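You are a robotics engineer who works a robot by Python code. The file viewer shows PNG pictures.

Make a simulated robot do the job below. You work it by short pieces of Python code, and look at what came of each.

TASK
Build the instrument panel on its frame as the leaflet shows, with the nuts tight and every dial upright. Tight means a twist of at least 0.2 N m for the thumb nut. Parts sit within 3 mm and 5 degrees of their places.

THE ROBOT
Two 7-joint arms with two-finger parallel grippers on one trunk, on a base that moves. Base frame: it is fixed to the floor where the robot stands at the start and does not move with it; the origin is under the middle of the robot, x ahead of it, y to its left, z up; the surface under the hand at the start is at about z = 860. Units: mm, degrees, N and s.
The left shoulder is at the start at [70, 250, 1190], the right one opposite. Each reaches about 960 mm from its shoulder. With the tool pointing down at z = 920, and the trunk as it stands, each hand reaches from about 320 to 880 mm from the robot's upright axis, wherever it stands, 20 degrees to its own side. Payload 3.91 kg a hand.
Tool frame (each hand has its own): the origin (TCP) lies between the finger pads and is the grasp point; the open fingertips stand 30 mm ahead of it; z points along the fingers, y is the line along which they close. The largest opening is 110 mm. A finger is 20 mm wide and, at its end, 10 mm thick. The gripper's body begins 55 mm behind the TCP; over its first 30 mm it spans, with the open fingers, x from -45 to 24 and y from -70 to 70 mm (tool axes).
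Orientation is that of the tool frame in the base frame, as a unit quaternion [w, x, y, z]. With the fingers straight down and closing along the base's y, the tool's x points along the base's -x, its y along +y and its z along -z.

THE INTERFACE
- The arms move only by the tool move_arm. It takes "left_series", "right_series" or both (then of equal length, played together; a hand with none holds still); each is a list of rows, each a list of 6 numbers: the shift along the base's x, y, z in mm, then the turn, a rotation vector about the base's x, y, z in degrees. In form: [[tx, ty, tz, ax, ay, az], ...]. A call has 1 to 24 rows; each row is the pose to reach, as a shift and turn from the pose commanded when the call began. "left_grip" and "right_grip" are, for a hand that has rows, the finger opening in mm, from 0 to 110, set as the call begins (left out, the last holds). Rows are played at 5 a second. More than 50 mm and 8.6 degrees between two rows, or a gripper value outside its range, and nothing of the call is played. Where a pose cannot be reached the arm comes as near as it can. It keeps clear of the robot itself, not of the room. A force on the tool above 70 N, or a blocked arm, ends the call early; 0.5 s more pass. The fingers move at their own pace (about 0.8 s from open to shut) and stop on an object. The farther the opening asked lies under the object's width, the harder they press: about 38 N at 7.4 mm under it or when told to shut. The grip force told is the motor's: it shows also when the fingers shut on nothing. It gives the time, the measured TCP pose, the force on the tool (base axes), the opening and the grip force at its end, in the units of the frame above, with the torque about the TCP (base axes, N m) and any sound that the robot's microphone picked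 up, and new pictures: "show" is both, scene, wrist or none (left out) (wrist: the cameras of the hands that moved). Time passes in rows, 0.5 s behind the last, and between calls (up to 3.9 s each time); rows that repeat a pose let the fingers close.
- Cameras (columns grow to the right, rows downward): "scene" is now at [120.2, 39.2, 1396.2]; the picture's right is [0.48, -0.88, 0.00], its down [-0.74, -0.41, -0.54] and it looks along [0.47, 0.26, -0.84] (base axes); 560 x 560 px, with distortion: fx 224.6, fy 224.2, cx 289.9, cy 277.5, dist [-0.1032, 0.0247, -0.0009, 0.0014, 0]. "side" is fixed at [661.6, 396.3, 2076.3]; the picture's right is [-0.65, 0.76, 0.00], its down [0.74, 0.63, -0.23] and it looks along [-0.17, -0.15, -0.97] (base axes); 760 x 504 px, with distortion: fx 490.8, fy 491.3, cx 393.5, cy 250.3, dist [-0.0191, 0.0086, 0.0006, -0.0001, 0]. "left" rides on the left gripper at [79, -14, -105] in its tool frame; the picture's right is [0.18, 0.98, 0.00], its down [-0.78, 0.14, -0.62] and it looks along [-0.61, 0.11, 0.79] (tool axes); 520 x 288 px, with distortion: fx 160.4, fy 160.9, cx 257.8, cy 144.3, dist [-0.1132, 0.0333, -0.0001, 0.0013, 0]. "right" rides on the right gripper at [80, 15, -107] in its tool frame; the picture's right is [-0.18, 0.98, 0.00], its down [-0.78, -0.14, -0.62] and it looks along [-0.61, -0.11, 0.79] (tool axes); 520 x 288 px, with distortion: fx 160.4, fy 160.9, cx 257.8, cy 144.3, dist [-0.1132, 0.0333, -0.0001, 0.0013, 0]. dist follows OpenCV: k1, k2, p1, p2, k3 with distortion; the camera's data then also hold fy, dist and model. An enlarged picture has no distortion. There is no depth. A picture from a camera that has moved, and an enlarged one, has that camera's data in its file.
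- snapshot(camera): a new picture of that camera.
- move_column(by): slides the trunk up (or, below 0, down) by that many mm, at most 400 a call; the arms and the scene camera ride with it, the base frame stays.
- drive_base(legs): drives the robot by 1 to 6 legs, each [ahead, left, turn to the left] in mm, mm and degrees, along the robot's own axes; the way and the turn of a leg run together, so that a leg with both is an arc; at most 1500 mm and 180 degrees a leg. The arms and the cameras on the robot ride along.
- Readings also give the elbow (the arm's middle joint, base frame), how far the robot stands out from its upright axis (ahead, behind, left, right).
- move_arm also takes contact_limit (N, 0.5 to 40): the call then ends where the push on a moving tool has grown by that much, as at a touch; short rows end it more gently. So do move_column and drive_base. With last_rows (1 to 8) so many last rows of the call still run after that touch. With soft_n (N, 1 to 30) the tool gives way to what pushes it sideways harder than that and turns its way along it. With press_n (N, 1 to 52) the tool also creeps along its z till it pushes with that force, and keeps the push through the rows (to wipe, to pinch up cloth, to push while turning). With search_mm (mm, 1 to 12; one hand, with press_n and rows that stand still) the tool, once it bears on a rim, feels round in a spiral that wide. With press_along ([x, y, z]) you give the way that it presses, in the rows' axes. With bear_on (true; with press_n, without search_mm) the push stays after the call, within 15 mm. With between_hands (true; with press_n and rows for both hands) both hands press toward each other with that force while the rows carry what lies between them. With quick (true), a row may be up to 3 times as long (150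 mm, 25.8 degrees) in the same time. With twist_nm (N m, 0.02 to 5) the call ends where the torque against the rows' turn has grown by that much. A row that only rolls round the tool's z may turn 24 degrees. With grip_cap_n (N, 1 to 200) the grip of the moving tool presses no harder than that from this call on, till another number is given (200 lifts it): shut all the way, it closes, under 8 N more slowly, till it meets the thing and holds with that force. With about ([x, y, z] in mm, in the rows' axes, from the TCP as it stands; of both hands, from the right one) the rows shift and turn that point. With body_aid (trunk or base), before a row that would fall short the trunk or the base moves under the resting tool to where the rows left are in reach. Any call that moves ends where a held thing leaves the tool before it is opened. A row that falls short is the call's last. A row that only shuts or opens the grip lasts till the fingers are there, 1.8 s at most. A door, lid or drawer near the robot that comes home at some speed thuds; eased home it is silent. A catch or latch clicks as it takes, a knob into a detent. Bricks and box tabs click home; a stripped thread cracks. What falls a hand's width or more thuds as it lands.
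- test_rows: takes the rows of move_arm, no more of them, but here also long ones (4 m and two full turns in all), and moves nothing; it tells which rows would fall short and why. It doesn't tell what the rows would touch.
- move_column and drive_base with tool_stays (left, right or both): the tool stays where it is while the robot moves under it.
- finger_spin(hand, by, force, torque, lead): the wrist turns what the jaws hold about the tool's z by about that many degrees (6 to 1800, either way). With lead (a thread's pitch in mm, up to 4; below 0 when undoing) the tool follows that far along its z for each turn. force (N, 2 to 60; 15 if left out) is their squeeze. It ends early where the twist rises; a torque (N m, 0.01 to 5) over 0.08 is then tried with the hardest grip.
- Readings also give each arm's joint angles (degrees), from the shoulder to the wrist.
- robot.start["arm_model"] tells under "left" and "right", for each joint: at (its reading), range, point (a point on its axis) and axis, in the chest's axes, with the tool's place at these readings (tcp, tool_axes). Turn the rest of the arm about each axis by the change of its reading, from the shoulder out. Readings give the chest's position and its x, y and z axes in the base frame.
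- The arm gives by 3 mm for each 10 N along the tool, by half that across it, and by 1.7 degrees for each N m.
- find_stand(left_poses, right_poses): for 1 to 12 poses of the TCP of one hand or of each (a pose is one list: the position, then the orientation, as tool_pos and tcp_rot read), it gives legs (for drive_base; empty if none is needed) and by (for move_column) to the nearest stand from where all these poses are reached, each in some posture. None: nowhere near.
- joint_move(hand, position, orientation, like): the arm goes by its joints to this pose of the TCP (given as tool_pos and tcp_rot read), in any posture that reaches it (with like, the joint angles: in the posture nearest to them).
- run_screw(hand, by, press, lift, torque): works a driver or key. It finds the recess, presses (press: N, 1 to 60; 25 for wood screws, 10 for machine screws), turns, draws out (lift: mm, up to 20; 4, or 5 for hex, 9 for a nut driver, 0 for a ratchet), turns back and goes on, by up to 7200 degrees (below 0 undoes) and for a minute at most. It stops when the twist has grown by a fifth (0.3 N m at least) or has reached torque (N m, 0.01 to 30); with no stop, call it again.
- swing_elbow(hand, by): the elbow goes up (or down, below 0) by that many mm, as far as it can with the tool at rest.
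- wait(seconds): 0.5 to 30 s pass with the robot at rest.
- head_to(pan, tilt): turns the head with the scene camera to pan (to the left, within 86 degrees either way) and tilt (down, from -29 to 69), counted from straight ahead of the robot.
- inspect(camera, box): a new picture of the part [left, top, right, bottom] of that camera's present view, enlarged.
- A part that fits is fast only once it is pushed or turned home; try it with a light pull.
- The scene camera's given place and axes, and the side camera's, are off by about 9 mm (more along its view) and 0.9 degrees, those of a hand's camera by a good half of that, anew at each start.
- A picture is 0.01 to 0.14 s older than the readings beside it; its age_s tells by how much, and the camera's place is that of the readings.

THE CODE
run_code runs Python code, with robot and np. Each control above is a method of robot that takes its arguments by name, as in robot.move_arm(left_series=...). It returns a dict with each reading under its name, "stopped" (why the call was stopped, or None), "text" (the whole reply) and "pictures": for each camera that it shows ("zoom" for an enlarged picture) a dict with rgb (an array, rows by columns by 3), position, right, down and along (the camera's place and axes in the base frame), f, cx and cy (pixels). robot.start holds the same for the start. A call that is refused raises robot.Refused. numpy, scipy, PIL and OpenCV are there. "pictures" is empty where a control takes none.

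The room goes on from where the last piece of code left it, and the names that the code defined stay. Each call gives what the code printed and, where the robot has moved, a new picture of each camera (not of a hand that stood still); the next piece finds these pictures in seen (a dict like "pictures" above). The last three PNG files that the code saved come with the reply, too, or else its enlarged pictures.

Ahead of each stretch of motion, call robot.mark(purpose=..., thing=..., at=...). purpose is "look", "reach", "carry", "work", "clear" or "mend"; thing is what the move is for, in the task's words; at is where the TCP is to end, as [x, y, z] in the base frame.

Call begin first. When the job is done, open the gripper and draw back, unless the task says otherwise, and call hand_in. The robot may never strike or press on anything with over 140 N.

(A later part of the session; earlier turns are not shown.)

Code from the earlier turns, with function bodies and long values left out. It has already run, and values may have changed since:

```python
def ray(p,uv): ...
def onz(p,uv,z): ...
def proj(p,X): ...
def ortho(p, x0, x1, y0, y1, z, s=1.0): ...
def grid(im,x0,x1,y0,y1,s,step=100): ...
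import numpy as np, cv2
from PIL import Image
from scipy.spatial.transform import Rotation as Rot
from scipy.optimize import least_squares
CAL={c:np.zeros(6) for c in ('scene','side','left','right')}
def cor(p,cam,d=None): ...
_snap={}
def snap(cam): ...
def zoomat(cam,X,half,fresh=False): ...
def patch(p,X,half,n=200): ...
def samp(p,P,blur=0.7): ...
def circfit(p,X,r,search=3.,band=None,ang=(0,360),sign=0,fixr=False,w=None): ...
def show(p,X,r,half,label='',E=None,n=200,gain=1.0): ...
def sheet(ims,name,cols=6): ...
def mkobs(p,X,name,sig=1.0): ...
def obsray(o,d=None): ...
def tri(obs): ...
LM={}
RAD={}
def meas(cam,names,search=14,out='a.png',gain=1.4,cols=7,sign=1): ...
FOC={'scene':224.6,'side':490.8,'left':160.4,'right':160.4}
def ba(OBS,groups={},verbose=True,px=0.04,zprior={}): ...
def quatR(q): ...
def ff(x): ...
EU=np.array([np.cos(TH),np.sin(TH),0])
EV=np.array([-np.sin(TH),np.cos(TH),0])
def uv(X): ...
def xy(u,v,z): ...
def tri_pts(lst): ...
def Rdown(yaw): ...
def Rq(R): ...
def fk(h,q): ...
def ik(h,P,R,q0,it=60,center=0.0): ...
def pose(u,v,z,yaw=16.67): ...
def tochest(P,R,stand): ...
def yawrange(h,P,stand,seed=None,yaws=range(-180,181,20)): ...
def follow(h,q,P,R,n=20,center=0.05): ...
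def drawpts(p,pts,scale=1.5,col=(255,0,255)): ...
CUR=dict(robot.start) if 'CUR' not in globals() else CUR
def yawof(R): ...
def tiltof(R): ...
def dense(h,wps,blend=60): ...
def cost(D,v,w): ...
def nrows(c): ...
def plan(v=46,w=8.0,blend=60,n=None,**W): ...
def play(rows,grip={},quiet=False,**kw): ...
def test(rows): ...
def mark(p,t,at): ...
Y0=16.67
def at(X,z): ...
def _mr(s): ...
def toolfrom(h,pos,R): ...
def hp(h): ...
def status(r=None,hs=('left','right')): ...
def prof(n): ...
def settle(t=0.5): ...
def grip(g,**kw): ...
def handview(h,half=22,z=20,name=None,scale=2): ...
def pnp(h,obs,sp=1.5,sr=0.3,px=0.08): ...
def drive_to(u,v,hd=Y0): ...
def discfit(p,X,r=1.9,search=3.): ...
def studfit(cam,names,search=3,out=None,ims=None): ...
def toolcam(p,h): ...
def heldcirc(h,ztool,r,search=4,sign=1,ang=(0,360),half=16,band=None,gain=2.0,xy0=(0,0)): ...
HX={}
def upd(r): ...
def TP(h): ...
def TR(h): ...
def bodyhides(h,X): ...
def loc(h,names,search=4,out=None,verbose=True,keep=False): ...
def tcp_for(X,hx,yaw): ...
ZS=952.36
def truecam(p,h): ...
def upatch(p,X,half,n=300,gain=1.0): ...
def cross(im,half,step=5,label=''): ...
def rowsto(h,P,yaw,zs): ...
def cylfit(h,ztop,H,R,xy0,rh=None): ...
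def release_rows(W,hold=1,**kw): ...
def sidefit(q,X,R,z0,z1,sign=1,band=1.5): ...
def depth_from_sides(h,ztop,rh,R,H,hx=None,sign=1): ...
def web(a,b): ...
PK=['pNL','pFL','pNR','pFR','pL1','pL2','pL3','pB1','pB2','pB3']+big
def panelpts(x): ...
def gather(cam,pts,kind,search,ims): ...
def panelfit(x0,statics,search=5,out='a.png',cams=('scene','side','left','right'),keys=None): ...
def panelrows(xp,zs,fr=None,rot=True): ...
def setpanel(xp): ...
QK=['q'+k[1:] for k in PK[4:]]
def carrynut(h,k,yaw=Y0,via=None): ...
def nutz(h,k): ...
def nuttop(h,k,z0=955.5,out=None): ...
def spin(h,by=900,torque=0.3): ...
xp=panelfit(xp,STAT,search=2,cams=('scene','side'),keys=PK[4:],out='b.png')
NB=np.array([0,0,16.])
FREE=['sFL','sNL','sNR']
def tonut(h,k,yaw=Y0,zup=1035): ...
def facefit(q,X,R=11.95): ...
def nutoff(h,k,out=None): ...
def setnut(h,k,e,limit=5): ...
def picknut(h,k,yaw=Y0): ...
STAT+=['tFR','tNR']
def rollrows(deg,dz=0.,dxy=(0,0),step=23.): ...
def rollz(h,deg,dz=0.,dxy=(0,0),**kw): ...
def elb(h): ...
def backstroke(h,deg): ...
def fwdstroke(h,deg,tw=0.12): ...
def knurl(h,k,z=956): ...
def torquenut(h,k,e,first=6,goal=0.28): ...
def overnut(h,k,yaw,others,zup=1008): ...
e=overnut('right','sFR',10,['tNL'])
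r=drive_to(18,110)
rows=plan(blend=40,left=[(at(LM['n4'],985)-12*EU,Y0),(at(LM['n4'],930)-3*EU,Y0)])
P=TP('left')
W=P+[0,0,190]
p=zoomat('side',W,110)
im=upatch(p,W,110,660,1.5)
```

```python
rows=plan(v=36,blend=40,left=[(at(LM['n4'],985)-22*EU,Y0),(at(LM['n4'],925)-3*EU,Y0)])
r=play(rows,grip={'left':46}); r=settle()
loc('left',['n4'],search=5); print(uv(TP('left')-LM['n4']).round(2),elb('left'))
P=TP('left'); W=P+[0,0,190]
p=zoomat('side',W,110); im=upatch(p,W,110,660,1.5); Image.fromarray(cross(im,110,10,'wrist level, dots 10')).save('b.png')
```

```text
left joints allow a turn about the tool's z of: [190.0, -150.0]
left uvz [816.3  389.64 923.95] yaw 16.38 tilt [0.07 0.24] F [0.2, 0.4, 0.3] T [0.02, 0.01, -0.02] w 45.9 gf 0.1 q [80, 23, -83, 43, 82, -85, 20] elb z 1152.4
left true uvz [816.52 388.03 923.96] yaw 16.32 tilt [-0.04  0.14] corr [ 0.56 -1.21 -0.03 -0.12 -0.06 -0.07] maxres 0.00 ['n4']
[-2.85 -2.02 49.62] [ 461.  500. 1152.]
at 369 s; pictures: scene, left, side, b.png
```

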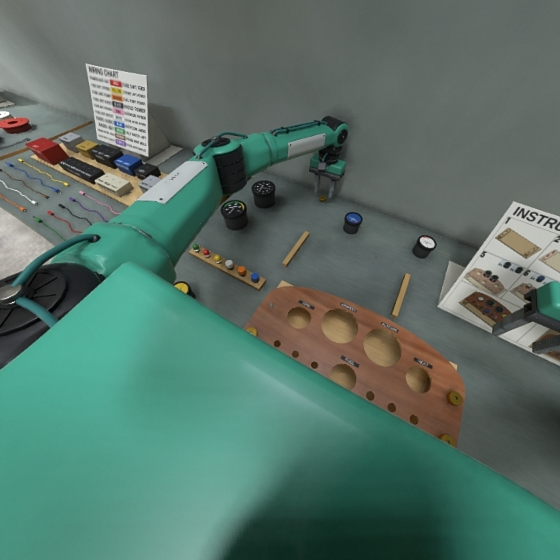

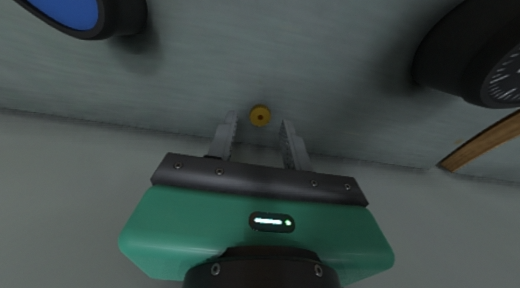

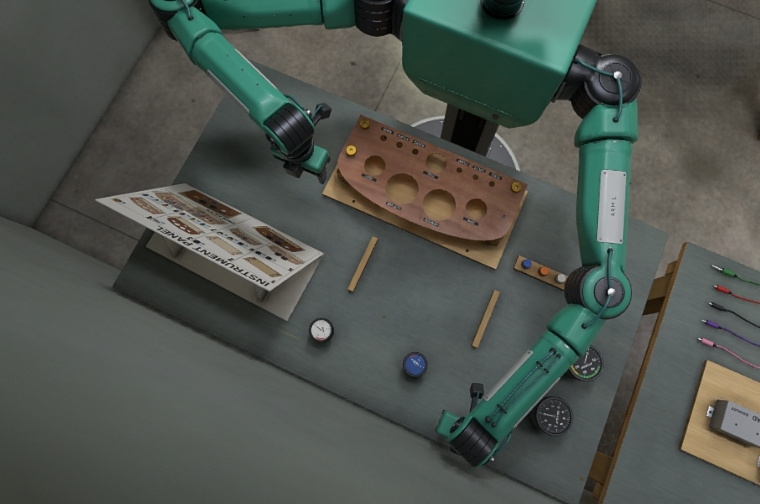

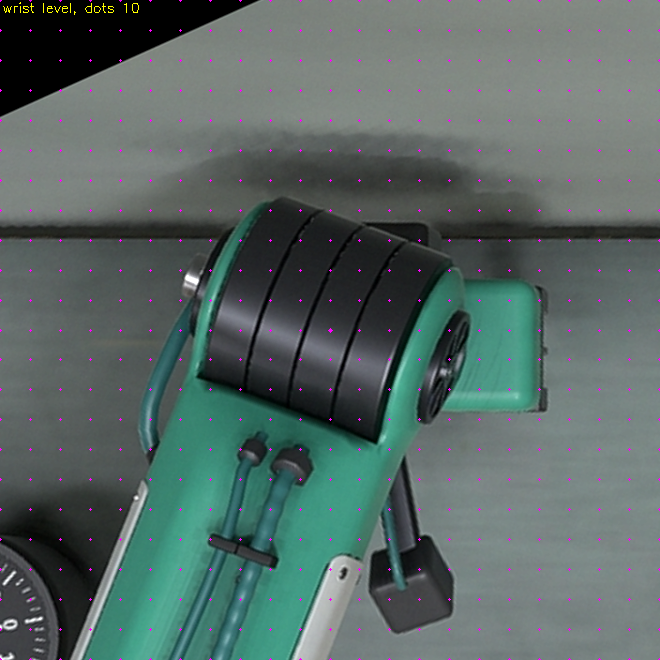

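```python
if picknut('left','n4'):
    mark('carry','thumb nut',at(LM['sFL'],978))
    P=TP('left'); rows=plan(blend=60,left=[(at(P,1010)-12*EU,Y0),(at(LM['sFL'],1045)+72*EU,Y0)]); test(rows)
    r=play(rows)
    if not r['stopped']:
        r=drive_to(-50,110); status(r)
        T=tcp_for(at(LM['sFL'],ZS+4),HX['left']+NB,Y0)
        r=play(plan(v=20,blend=15,left=[(T+[0,0,30],Y0),(T,Y0)])); r=settle()
        STAT.append('tNL'); e=nutoff('left','sFL'); handview('left',30,35,'b.png'); print(elb('left'))
```

```text
left true uvz [816.51 388.04 923.96] yaw 16.32 tilt [-0.04  0.14] corr [ 0.55 -1.2  -0.03 -0.12 -0.06 -0.07] maxres 0.00 ['n4']
left joints allow a turn about the tool's z of: [190.0, -150.0]
left uvz [819.45 390.39 893.84] yaw 16.98 tilt [-0.   -0.35] F [0.4, 0.2, -1.1] T [0.01, 0.0, 0.01] w 45.9 gf 0.1 q [77, 22, -83, 40, 81, -82, 19] elb z 1139.7
left true uvz [819.61 390.62 893.97] yaw 16.99 tilt [ 0.02 -0.36] corr [ 0.08  0.22  0.11  0.02 -0.01  0.01] maxres 0.00 ['n4']
before grip [ 0.38 -0.5  19.63] 3.369
left joints allow a turn about the tool's z of: [190.0, -150.0]
left uvz [819.22 391.07 893.46] yaw 17.05 tilt [ 0.06 -0.26] F [-0.4, 0.5, 0.3] T [0.02, 0.01, 0.01] w 24.3 gf 22.2 q [77, 22, -83, 40, 81, -82, 19] elb z 1137.1
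[19.63 19.12 18.46 18.66]
held [ 0.63  0.1  18.97] 3.366 0.01686707602732307
every row is in reach
left joints allow a turn about the tool's z of: [250.0, -80.0]
left uvz [ 394.09  295.43 1046.5 ] yaw 16.50 tilt [-0.1  -0.05] F [0.4, 0.8, 0.0] T [-0.01, 0.04, 0.0] w 24.3 gf 22.6 q [84, 52, -78, 139, 93, -97, 87] elb z 1188.9
base uv [-51.7 111.5] 16.5
left uvz [ 322.72  294.68 1046.13] yaw 16.46 tilt [-0.13 -0.01] F [0.6, -0.5, -0.6] T [0.0, -0.04, 0.02] w 24.3 gf 22.2 q [84, 52, -78, 139, 93, -97, 87] elb z 1189.6
right uvz [ 372.49 -154.48 1066.26] yaw 16.61 tilt [0.45 0.08] F [-0.3, 0.0, 0.1] T [0.0, 0.01, 0.0] w 60.4 gf 0.1 q [94, 63, -86, 131, -84, 94, -112] elb z 1228.0
left joints allow a turn about the tool's z of: [250.0, -80.0]
left uvz [323.29 295.84 991.91] yaw 16.50 tilt [-0.   -0.09] F [-0.3, -0.4, 0.5] T [-0.05, -0.02, -0.01] w 24.3 gf 22.2 q [78, 52, -82, 139, 83, -94, 86] elb z 1159.2
left true uvz [322.69 295.7  991.71] yaw 16.52 tilt [-0.29  0.19] corr [ 0.07  0.2   0.12 -0.27  0.25  0.01] maxres 0.14 ['scrFR', 'tNL', 'qL1', 'qL2', 'qL3', 'qAIR']
held now [ 0.54  0.11 18.97] 3.37  nut bottom - stud top [-0.79 -0.38  4.39]  axis [-0.12 -0.46]
[ 275.  664. 1159.]
at 378 s; pictures: scene, right, left, side, a.png, b.png
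```

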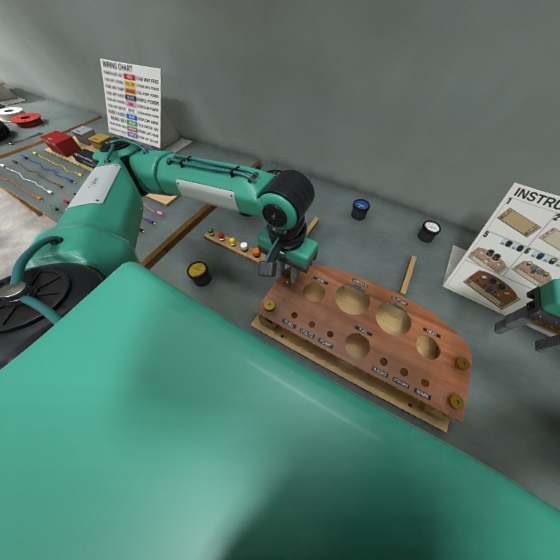

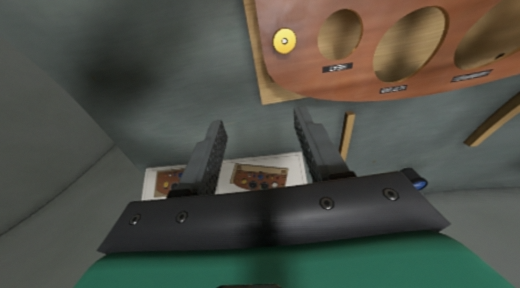

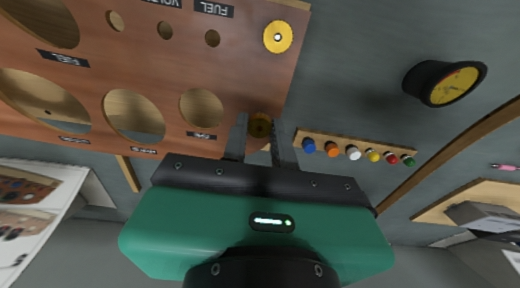

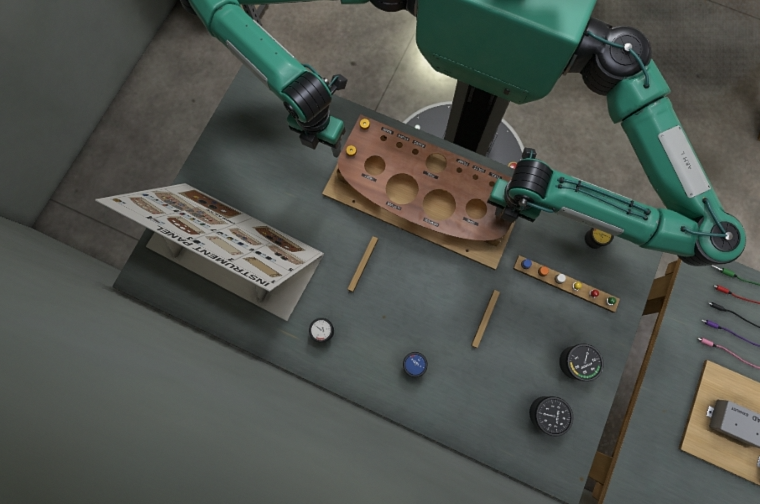

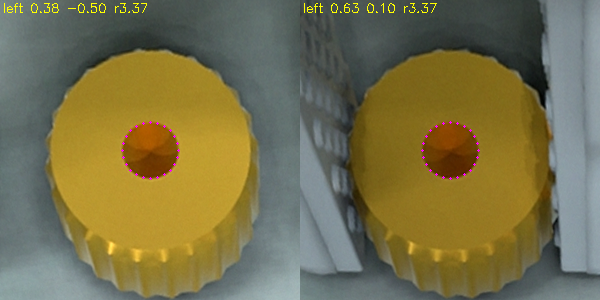

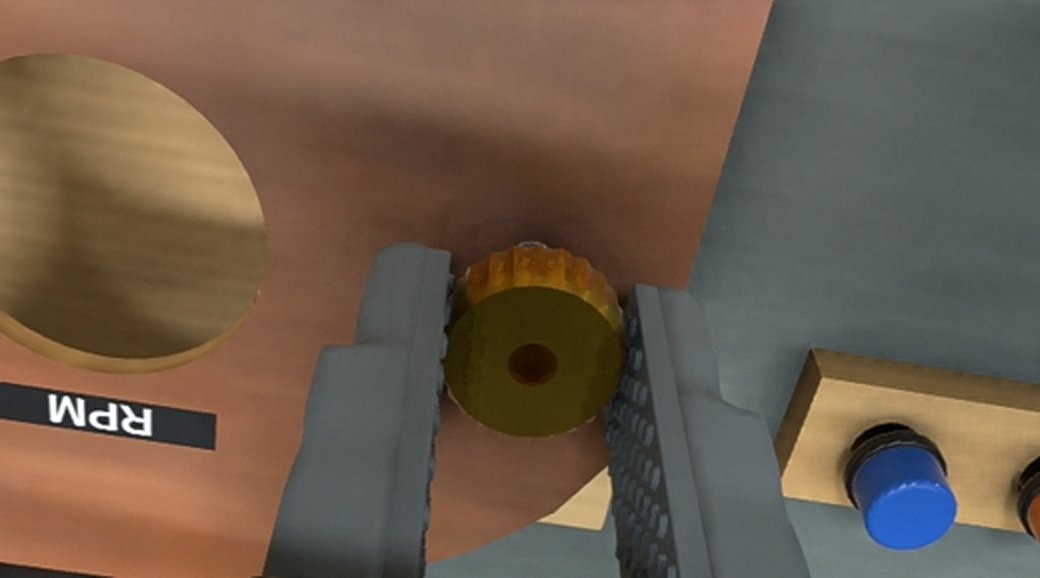

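```python
xp=panelfit(xp,STAT,search=2,cams=('scene','side'),keys=PK[4:],out='b.png'); setpanel(xp)
e=nutoff('left','sFL')
e=setnut('left','sFL',e); handview('left',30,30,'a.png')
```

```text
panel [282.9   91.13 939.92] rot(u,v,z) [ 0.034 -0.01  -0.139] sd [0.04 0.04 0.1  0.05 0.09 0.02] n {'scene': (10, 4), 'side': (8, 3)} med 0.03
  hole NL - stud top [  0.77   0.21 -12.33]
  hole FL - stud top [  0.72  -0.05 -12.31]
  hole NR - stud top [ -0.28   0.21 -12.58]
  hole FR - stud top [ -0.31  -0.04 -12.57]
left true uvz [322.59 295.62 991.85] yaw 16.47 tilt [-0.15 -0.  ] corr [-0.38 -0.09 -0.06 -0.13  0.06 -0.03] maxres 0.19 ['scrFR', 'tNL', 'qL1', 'qL2', 'qL3', 'qRPM']
held now [ 0.53  0.12 18.97] 3.38  nut bottom - stud top [-0.75 -0.41  4.52]  axis [-0.11 -0.5 ]
STOPPED: stopped in row 9 (left hand): the force on the tool changed by as much as was asked; the commanded pose now lies on the row's line, as far along as the tool got
left joints allow a turn about the tool's z of: [250.0, -90.0] | stopped in row 9 (left hand): the force on the tool changed by as much as was asked; the commanded pose now lies on the row's line, as far along as the tool got
left uvz [324.57 296.44 979.52] yaw 16.48 tilt [-0.08 -0.05] F [-0.8, -3.3, -1.2] T [-0.09, 0.01, 0.02] w 24.3 gf 22.4 q [76, 52, -83, 138, 81, -93, 85] elb z 1151.7
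left true uvz [323.39 296.14 978.76] yaw 16.45 tilt [-0.33  0.09] corr [-0.81 -0.13 -0.42 -0.25  0.14 -0.02] maxres 0.06 ['scrFR', 'tNL', 'qL1', 'qL2', 'qL3']
held now [ 0.69  0.12 18.97] 3.38  nut bottom - stud top [-0.04  0.01 -8.56]  axis [ 0.61 -0.05]
at 381 s; pictures: scene, left, side, b.png, a.png
```

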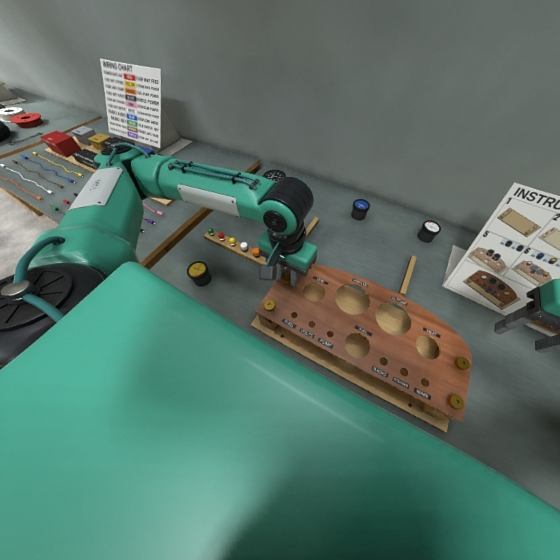

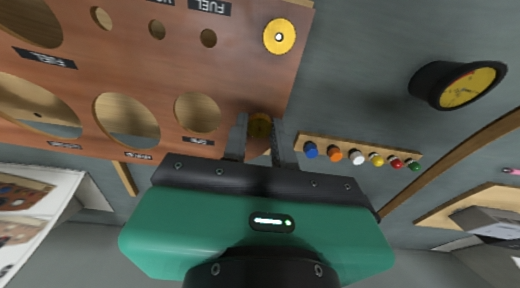

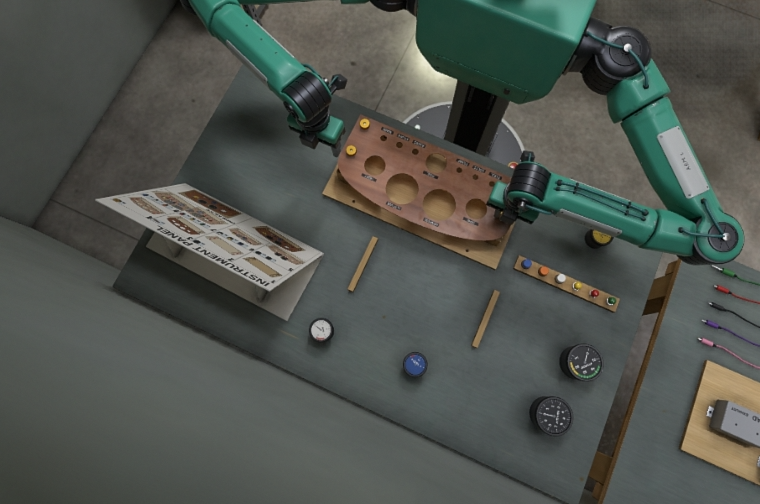

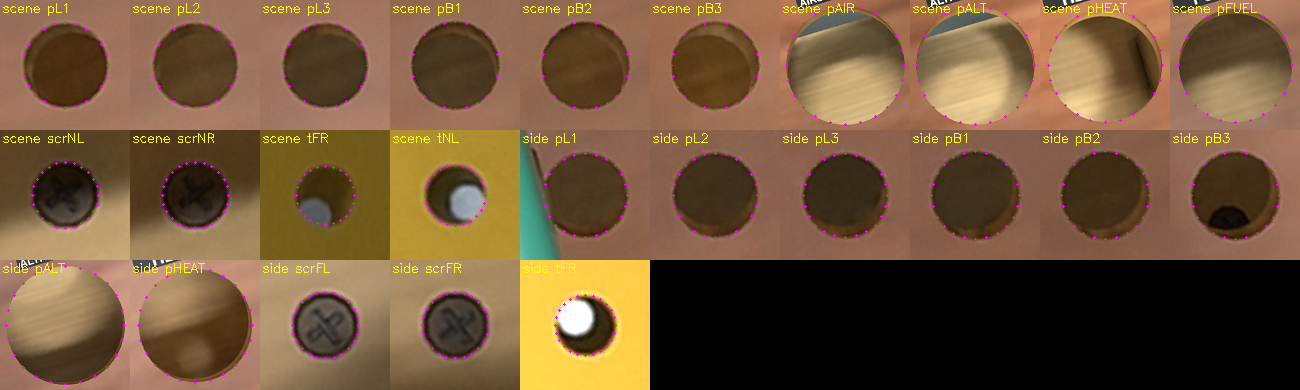

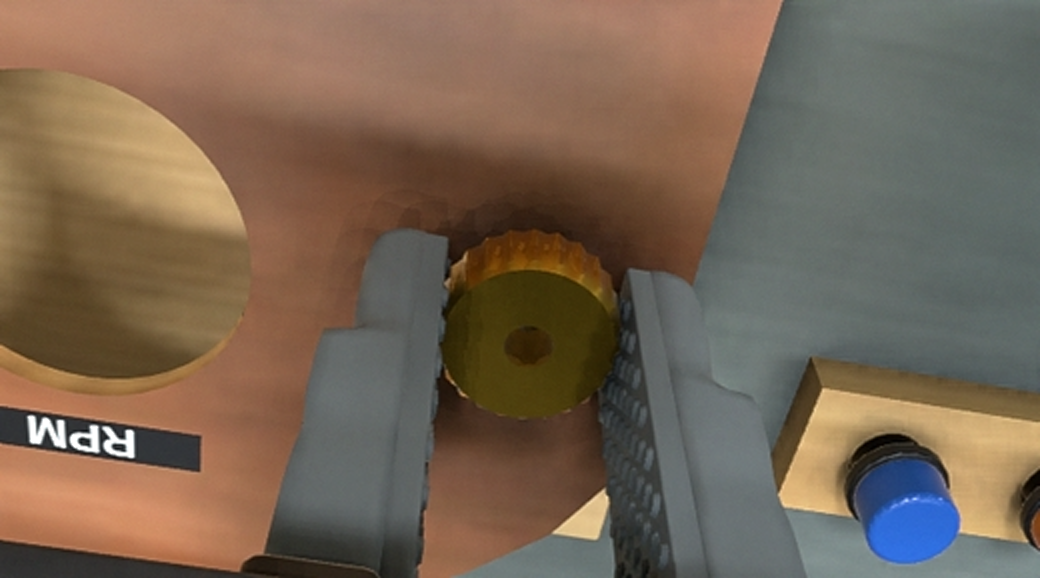

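```python
mark('work','thumb nut',at(LM['sFL'],975)); FREE.remove('sFL'); h='left'
d=-0.7*EU-0.4*EV
r=rollz(h,200,dz=-1.0,dxy=d[:2],twist_nm=0.15); print(elb(h))
for i in range(5):
    if r['stopped']: break
    r=backstroke(h,200)
    if r['stopped']: print(r['stopped']); break
    if i==0:
        loc(h,STAT+QK,search=5); print(uv(TP(h)+TR(h)@[0,0,27]-LM['sFL']).round(2)); zz=nuttop(h,'sFL',959)
        if not 958<zz<959.8: break
    r=fwdstroke(h,200); print(i,r['stopped'],CUR[h+'_force'],CUR[h+'_ft_torque'],CUR[h+'_gripper_force'],elb(h))
else:
    r=backstroke(h,200)
status(r,[h])
loc(h,STAT+QK,search=5); e=uv(TP(h)+TR(h)@[0,0,27]-LM['sFL']); print(e.round(2)); nuttop(h,'sFL',956.5,out='a.png')
```

```text
left joints allow a turn about the tool's z of: [50.0, -290.0]
left uvz [319.31 296.29 978.11] yaw 176.51 tilt [-0.06  0.43] F [-8.1, -5.6, 0.0] T [-0.03, 0.18, 0.03] w 24.3 gf 22.6 q [83, 53, -91, 139, 83, -89, -114] elb z 1175.2
[ 273.  665. 1175.]
left true uvz [322.77 296.43 977.55] yaw 16.79 tilt [0.13 0.21] corr [-0.65  0.62 -0.07 -0.11  0.1  -0.14] maxres 0.20 ['scrFR', 'tNL', 'qL1', 'qL2', 'qL3', 'qRPM', 'qAIR']
[ 0.    0.46 -1.81]
nut top z 959.41 (above panel 19.28) side miss 0.14 r 3.43
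0 None [-5.1, -2.6, 0.2] [-0.07, 0.19, 0.02] 14.5 [ 275.  665. 1176.]
1 None [-4.9, -2.7, -0.2] [-0.07, 0.13, 0.0] 14.8 [ 277.  663. 1173.]
2 None [-6.2, -1.8, 4.5] [-0.04, 0.19, 0.02] 11.7 [ 272.  668. 1176.]
3 None [-3.1, -3.4, -0.4] [-0.06, 0.04, -0.01] 14.8 [ 273.  663. 1177.]
4 None [-2.4, -3.7, 0.5] [-0.09, 0.13, -0.01] 13.4 [ 269.  663. 1170.]
left joints allow a turn about the tool's z of: [260.0, -90.0]
left uvz [322.99 297.88 974.28] yaw 16.79 tilt [0.33 0.18] F [1.1, 0.7, 0.1] T [-0.03, -0.03, 0.02] w 35.8 gf 0.0 q [70, 52, -79, 138, 78, -96, 85] elb z 1130.2
left true uvz [322.49 297.3  974.24] yaw 16.50 tilt [0.04 0.27] corr [-0.33  0.18  0.25 -0.29  0.09 -0.28] maxres 0.10 ['scrFR', 'tNL', 'qL1', 'qL2', 'qL3']
[-0.31  1.3  -5.12]
nut top z 956.17 (above panel 16.04) side miss 0.21 r 3.35
at 418 s; pictures: scene, left, side, a.png
```

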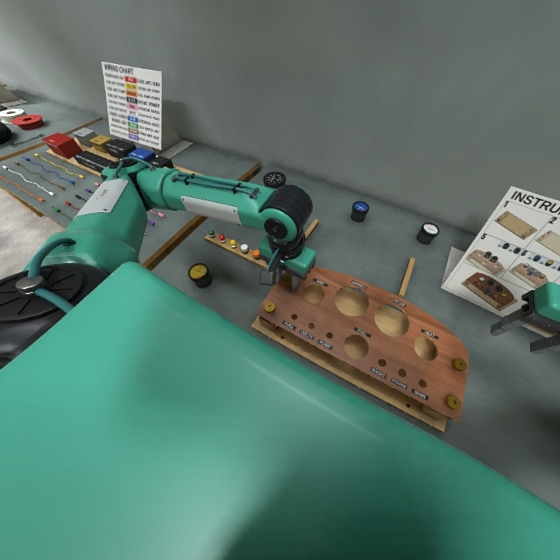

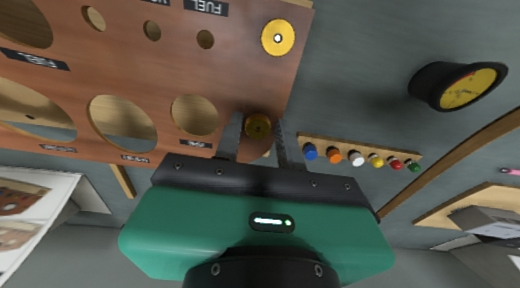

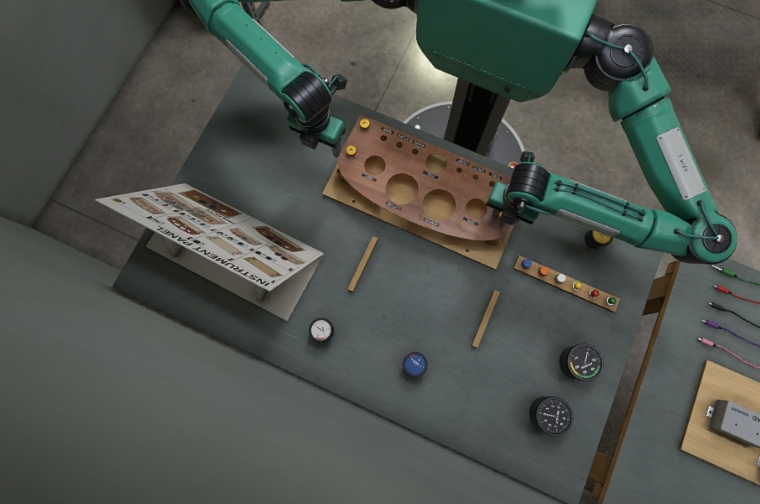

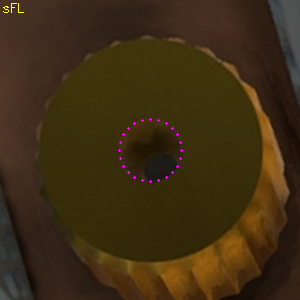

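```python
h='left'; d=-0.8*EV
r=play({h:[[round(d[0],2),round(d[1],2),0,0,0,0]]*3+[[round(d[0],2),round(d[1],2),round(-0.02*i,2),0,0,-8*i] for i in range(1,22)]},grip={h:10},twist_nm=0.24)
def finish(h,goal=0.28,a=14):
    tot=0
    for i in range(6):
        n=int(np.ceil(a/3)); r=play({h:[[0,0,0,0,0,-round(a*(j+1)/n,2)] for j in range(n)]},quiet=True); tot+=a
        T=CUR[h+'_ft_torque'][2]; print('turned',round(tot),'torque',T,CUR[h+'_force'],r['stopped'])
        if T>=goal or r['stopped']: break
        a=float(np.clip((goal+0.02-T)/0.006,5,25))
if r['stopped']: finish(h)
status(None,[h])
```

```text
left joints allow a turn about the tool's z of: [90.0, -260.0]
left uvz [319.66 295.23 973.1 ] yaw -151.51 tilt [-0.13  0.36] F [-4.3, -1.8, -1.0] T [0.0, 0.22, -0.02] w 24.5 gf 37.5 q [77, 52, -88, 138, 79, -91, -82] elb z 1164.0
left uvz [319.66 295.23 973.1 ] yaw -151.51 tilt [-0.13  0.36] F [-4.3, -1.8, -1.0] T [0.0, 0.22, -0.02] w 24.5 gf 37.5 q [77, 52, -88, 138, 79, -91, -82] elb z 1164.0
at 423 s; pictures: scene, left, side
```

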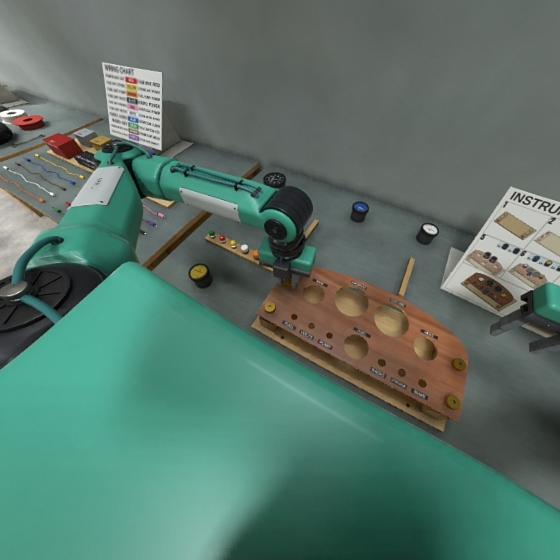

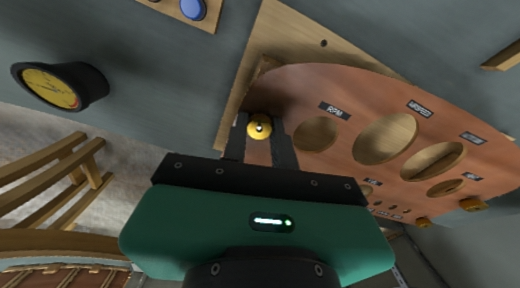

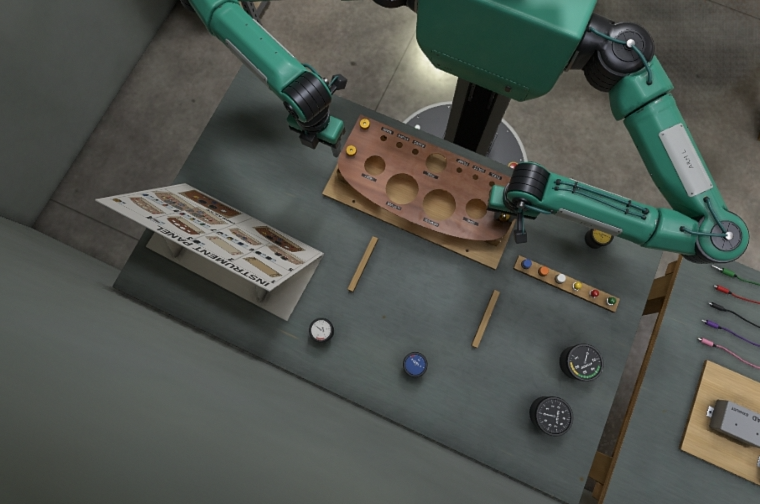

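```python
loc(h,STAT+QK,search=5); nuttop(h,'sFL',956)
r=backstroke(h,168)
loc(h,STAT+QK,search=5); e=uv(TP(h)+TR(h)@[0,0,27]-LM['sFL']); print(e.round(2)); zz=nuttop(h,'sFL',956,out='a.png')
if zz>955.2:
    r=play({h:[[0]*6]*3+[[0,0,round(-0.01*i,2),0,0,-8*i] for i in range(1,22)]},grip={h:10},twist_nm=0.24)
    if r['stopped']: finish(h)
```

```text
left true uvz [323.03 296.24 973.88] yaw -151.17 tilt [-0.16  0.31] corr [ 2.55  2.36  0.81 -0.03 -0.05  0.35] maxres 0.10 ['scrFL', 'tFR', 'qB1', 'qB3', 'qHEAT']
nut top z 955.35 (above panel 15.22) side miss 0.03 r 3.36
left true uvz [322.16 296.46 974.16] yaw 16.78 tilt [0.16 0.14] corr [ 0.12 -0.27  0.94 -0.1  -0.06  0.09] maxres 0.19 ['scrFR', 'tNL', 'qL1', 'qL2', 'qL3', 'qRPM']
[-0.57  0.5  -5.19]
nut top z 956.24 (above panel 16.11) side miss 0.21 r 3.37
STOPPED: stopped in row 22 (left hand): the torque grew by the amount asked; the commanded pose is now the measured one
left joints allow a turn about the tool's z of: [110.0, -230.0] | stopped in row 22 (left hand): the torque grew by the amount asked; the commanded pose is now the measured one
left uvz [322.74 297.2  973.56] yaw -129.79 tilt [-0.3   0.27] F [0.6, -0.3, -0.9] T [-0.01, 0.0, -0.1] w 24.1 gf 38.3 q [77, 53, -86, 138, 80, -91, -61] elb z 1159.0
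turned 14 torque 0.2 [-2.1, 2.0, 0.2] None
turned 31 torque 0.26 [-2.8, -0.3, -0.2] None
turned 37 torque 0.31 [0.2, -0.9, -0.3] None
at 437 s; pictures: scene, left, side, a.png
```

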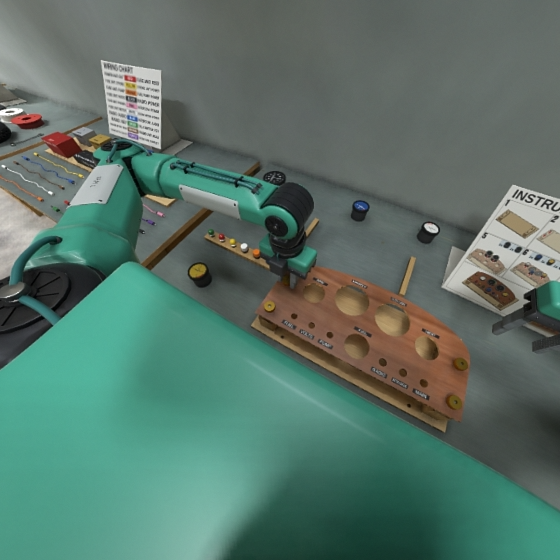

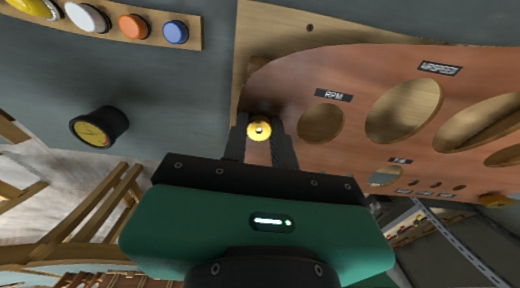

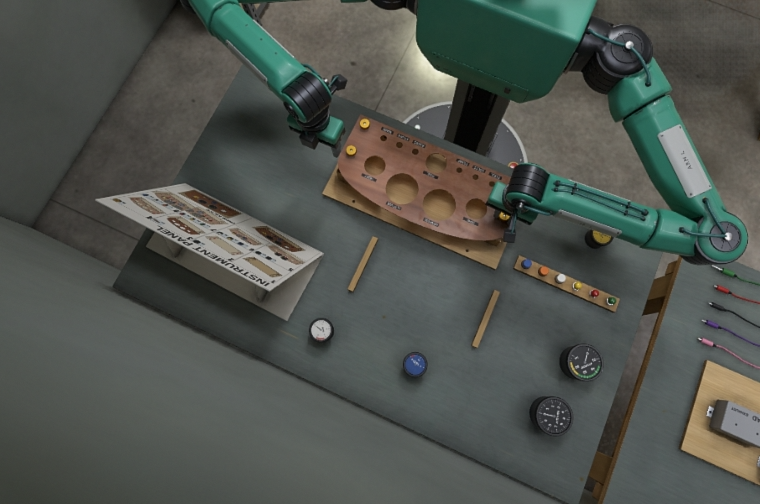

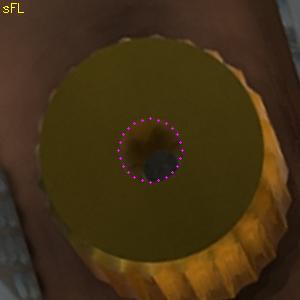

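```python
LM['tFL']=at(LM['sFL'],955.8); RAD['tFL']=3.38; STAT.append('tFL')
def fixcam(cam,names,search=3):
    """shot correction of the scene camera from known marks"""
    obs=[]
    for k in names:
        p=zoomat(cam,LM[k],RAD[k]+search+4)
        if p is None: continue
        X,r2,res,E=circfit(p,LM[k],RAD[k],search=search,**(dict(w=[1,-1,0]) if k[0]=='q' else dict(sign=1)))
        if res<0.1 and abs(r2-RAD[k])<0.3 and len(E)>62: obs.append(mkobs(p,X,k))
    def rep(x):
        d=CAL[cam]+x; return np.array([(lambda c:(c[:2]/c[2]-o['n'])*FOC[cam])(Rot.from_rotvec(np.radians(d[3:])).inv().apply(o['R']@(LM[o['name']]-o['pos'])-d[:3])) for o in obs])
    s=least_squares(lambda x:np.r_[rep(x).ravel()/.05,x/[1,1,1,.1,.1,.1]],np.zeros(6),loss='soft_l1',f_scale=2)
    print(cam,'fix',s.x.round(2),len(obs),np.median(np.linalg.norm(rep(s.x),axis=1)).round(3)); return CAL[cam]+s.x
def recor(p,d):
    q={k:v for k,v in p.items() if isinstance(k,str)}; q['position']=p['nom'][0]; q['right'],q['down'],q['along']=p['nom'][1]
    return cor(q,p['cam'],d)
dsc=fixcam('scene',STAT+QK)
X=onz(cor(_snap['scene'],'scene'),[199,269],912)[0]; LM['dHEAT']=X; RAD['dHEAT']=29; print(uv(X))
DK=['dAIR','dALT','dRPM','dFUEL','dHEAT']
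ims=[]
for cam in('side','scene'):
    for k in DK:
        X=at(LM[k],924 if k in('dAIR','dALT') else 912); p=zoomat(cam,X,55)
        if cam=='scene': p=recor(p,dsc)
        ims.append(cross(upatch(p,X,50,280,1.8),50,10,cam+k))
sheet(ims,'a.png',5)
p=zoomat('scene',at(LM['dRPM'],890),45); Image.fromarray(np.clip(p['rgb']*2.2,0,255).astype(np.uint8)).resize((1000,1000),Image.LANCZOS).save('b.png')
p=zoomat('left',at(LM['dHEAT'],890),45); Image.fromarray(np.clip(p['rgb']*2.2,0,255).astype(np.uint8)).resize((1300,720),Image.LANCZOS).save('c.png')
```

```text
scene fix [-0.34 -0.06 -0.23  0.02  0.03 -0.02] 14 0.031
[254.92176008 539.02553676 912.        ]
at 437 s; pictures: a.png, b.png, c.png
```

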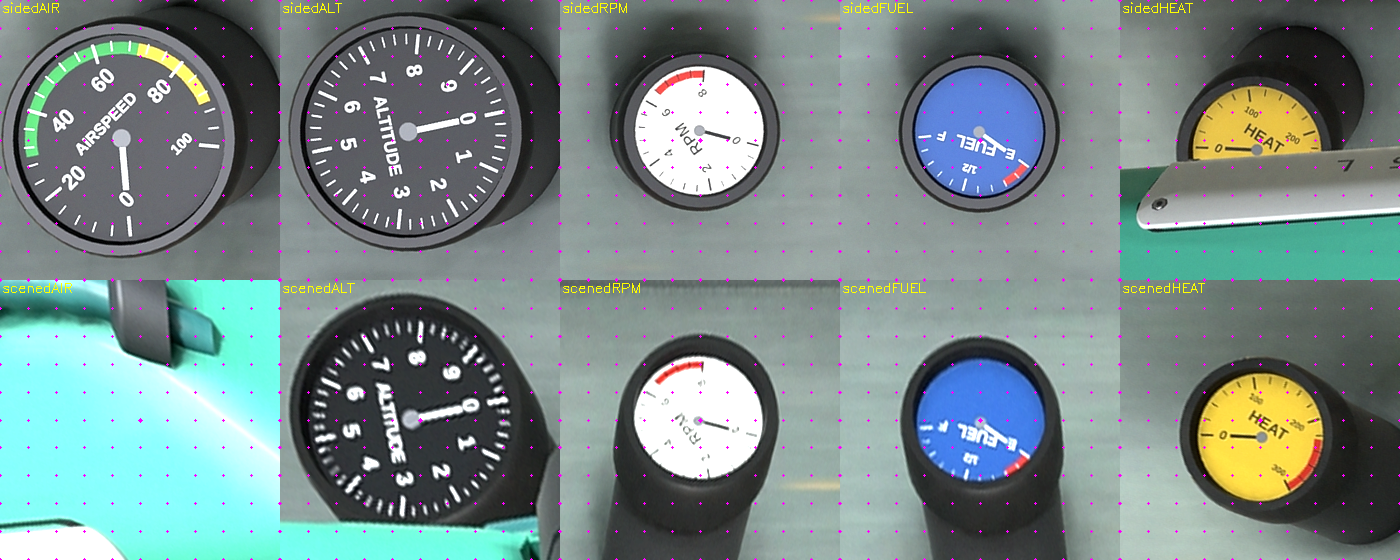

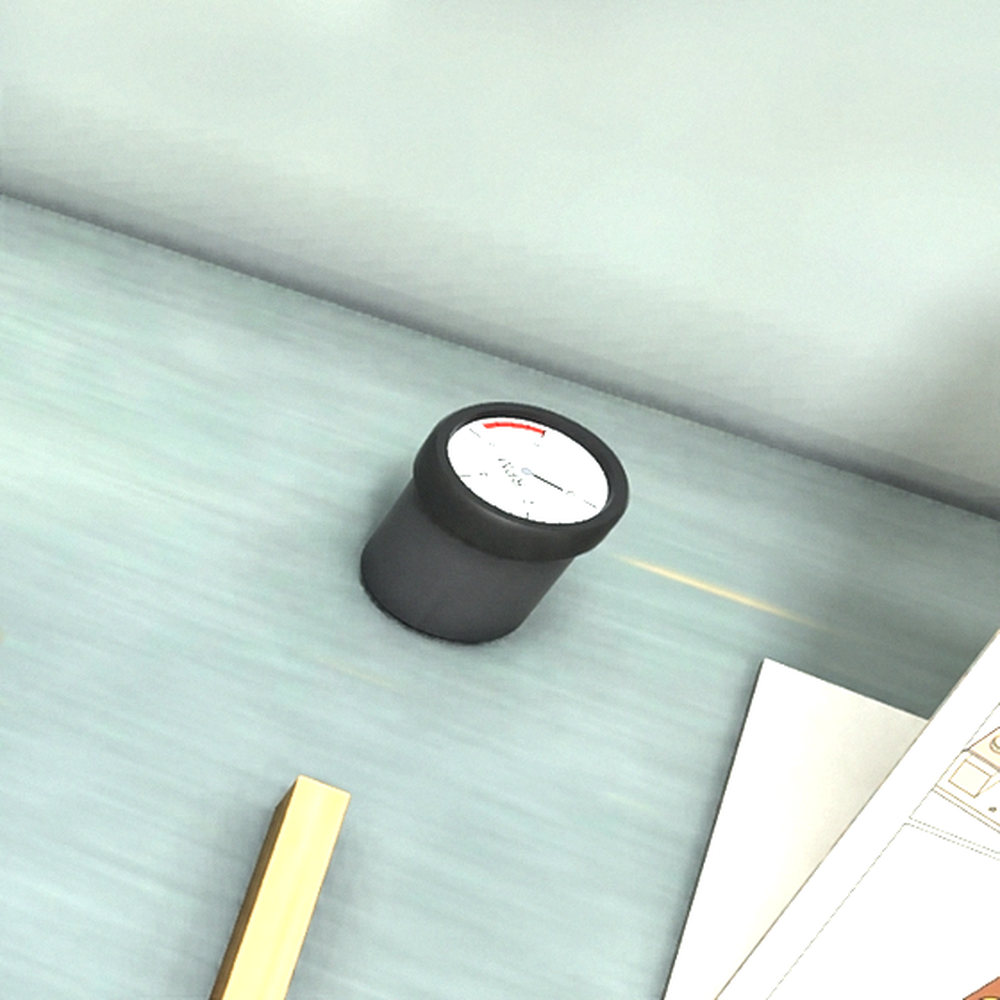

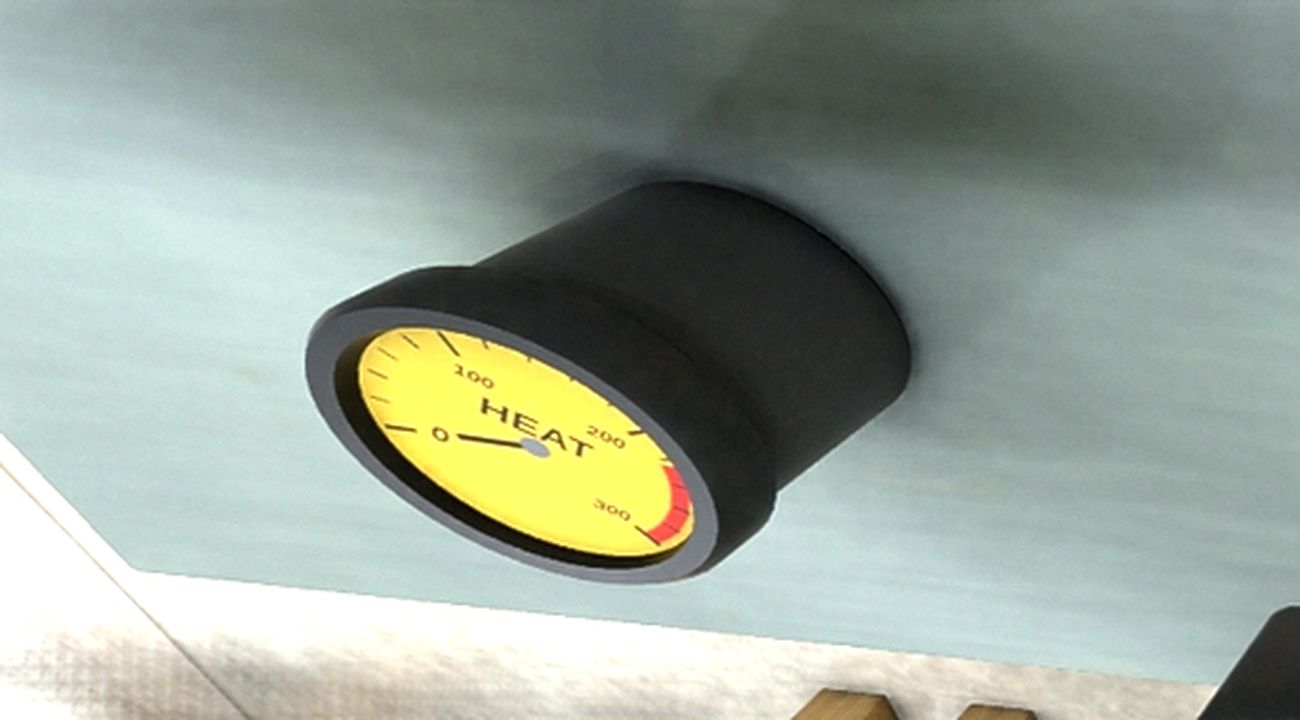

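```python
G0={'dAIR':(122,138,None),'dALT':(408-280,131,(411-280,420-280)),'dRPM':(699-560,131,(698-560,421-280)),'dFUEL':(979-840,132,(980-840,422-280)),'dHEAT':(1257-1120,149,(1262-1120,437-280))}
def pix2(X,px,py,half=50,n=280): s=2*half/(n-1); return X+EU*((n-1)/2-py)*s+EV*((n-1)/2-px)*s
HUB={}; ims=[]
for k,(a,b,c) in G0.items():
    X0=at(LM[k],924 if k in('dAIR','dALT') else 912); rh=3.3 if k in('dAIR','dALT') else 2.1; obs=[]
    for cam,pp in(('side',(a,b)),('scene',c)):
        if pp is None: continue
        Xg=pix2(X0,*pp); p=zoomat(cam,Xg,10)
        if cam=='scene': p=recor(p,dsc)
        X,r2,res,E=circfit(p,Xg,rh,search=0.8,sign=0,band=0.5); ims.append(show(p,X,r2,6,k+' %.2f'%r2,n=150))
        obs.append((p['position'],(X-p['position'])/np.linalg.norm(X-p['position'])))
    if len(obs)==2:
        A=sum(np.eye(3)-np.outer(v,v) for _,v in obs); HUB[k]=np.linalg.solve(A,sum((np.eye(3)-np.outer(v,v))@o for o,v in obs))
    else: HUB[k]=obs[0]
o,v=HUB['dAIR']; HUB['dAIR']=o+v*(HUB['dALT'][2]-o[2])/v[2]
for k in DK: print(k,uv(HUB[k]).round(2))
sheet(ims,'a.png',9)
def polar(p,X,r0,r1,n=1440,m=70):
    t=np.radians(np.arange(n)*360/n); rr=np.linspace(r1,r0,m)
    P=X+rr[:,None,None]*(np.cos(t)[None,:,None]*EU-np.sin(t)[None,:,None]*EV)   # clockwise from +u
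    return samp(p,P,0.4)
ims=[]
for k in DK:
    cam='scene' if k=='dHEAT' else 'side'; p=zoomat(cam,HUB[k],45 if k in('dAIR','dALT') else 30)
    if cam=='scene': p=recor(p,dsc)
    R=42 if k in('dAIR','dALT') else 28
    im=np.ascontiguousarray(np.clip(polar(p,HUB[k]-[0,0,0.7],R*0.25,R*1.1,m=130)*1.4,0,255).astype(np.uint8))
    for a in range(0,360,10):
        cv2.line(im,(a*4,0),(a*4,8),(0,255,255),1)
        if a%20==0: cv2.putText(im,str(a),(a*4+2,16),0,.35,(0,255,255),1)
    ims.append(im)
Image.fromarray(np.vstack(ims)).save('b.png')
# sizes
for k in('dALT','dRPM','dFUEL'):
    bigd=k=='dALT'; p=zoomat('side',HUB[k],48 if bigd else 32); X,r2,res,E=circfit(p,HUB[k]+[0,0,3],42 if bigd else 28,search=0,sign=1); print(k,'bezel r',round(r2,2),uv(X-HUB[k]).round(2))
for k in('dRPM','dFUEL','dHEAT'):
    p=recor(zoomat('scene',at(HUB[k],885),40),dsc); D=np.linalg.norm((HUB[k]-p['position'])[:2])
    az,ha,ql=sidefit(p,HUB[k],26,863,885); print(k,'body r',round(D*np.sin(ha),2),np.round(ql))
```

```text
dAIR [565.2  600.32 921.99]
dALT [706.6  575.87 921.99]
dRPM [750.32   6.13 909.3 ]
dFUEL [731.26 242.45 908.62]
dHEAT [249.99 541.18 908.58]
dALT bezel r 42.91 [ 0.12 -1.    3.  ]
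dRPM bezel r 29.06 [-0.08  0.71  3.  ]
dFUEL bezel r 28.86 [-0.01 -0.19  3.  ]
dRPM body r 25.86 [7. 3.]
dFUEL body r 25.9 [5. 6.]
dHEAT body r 25.83 [3. 4.]
at 437 s; pictures: a.png, b.png
```

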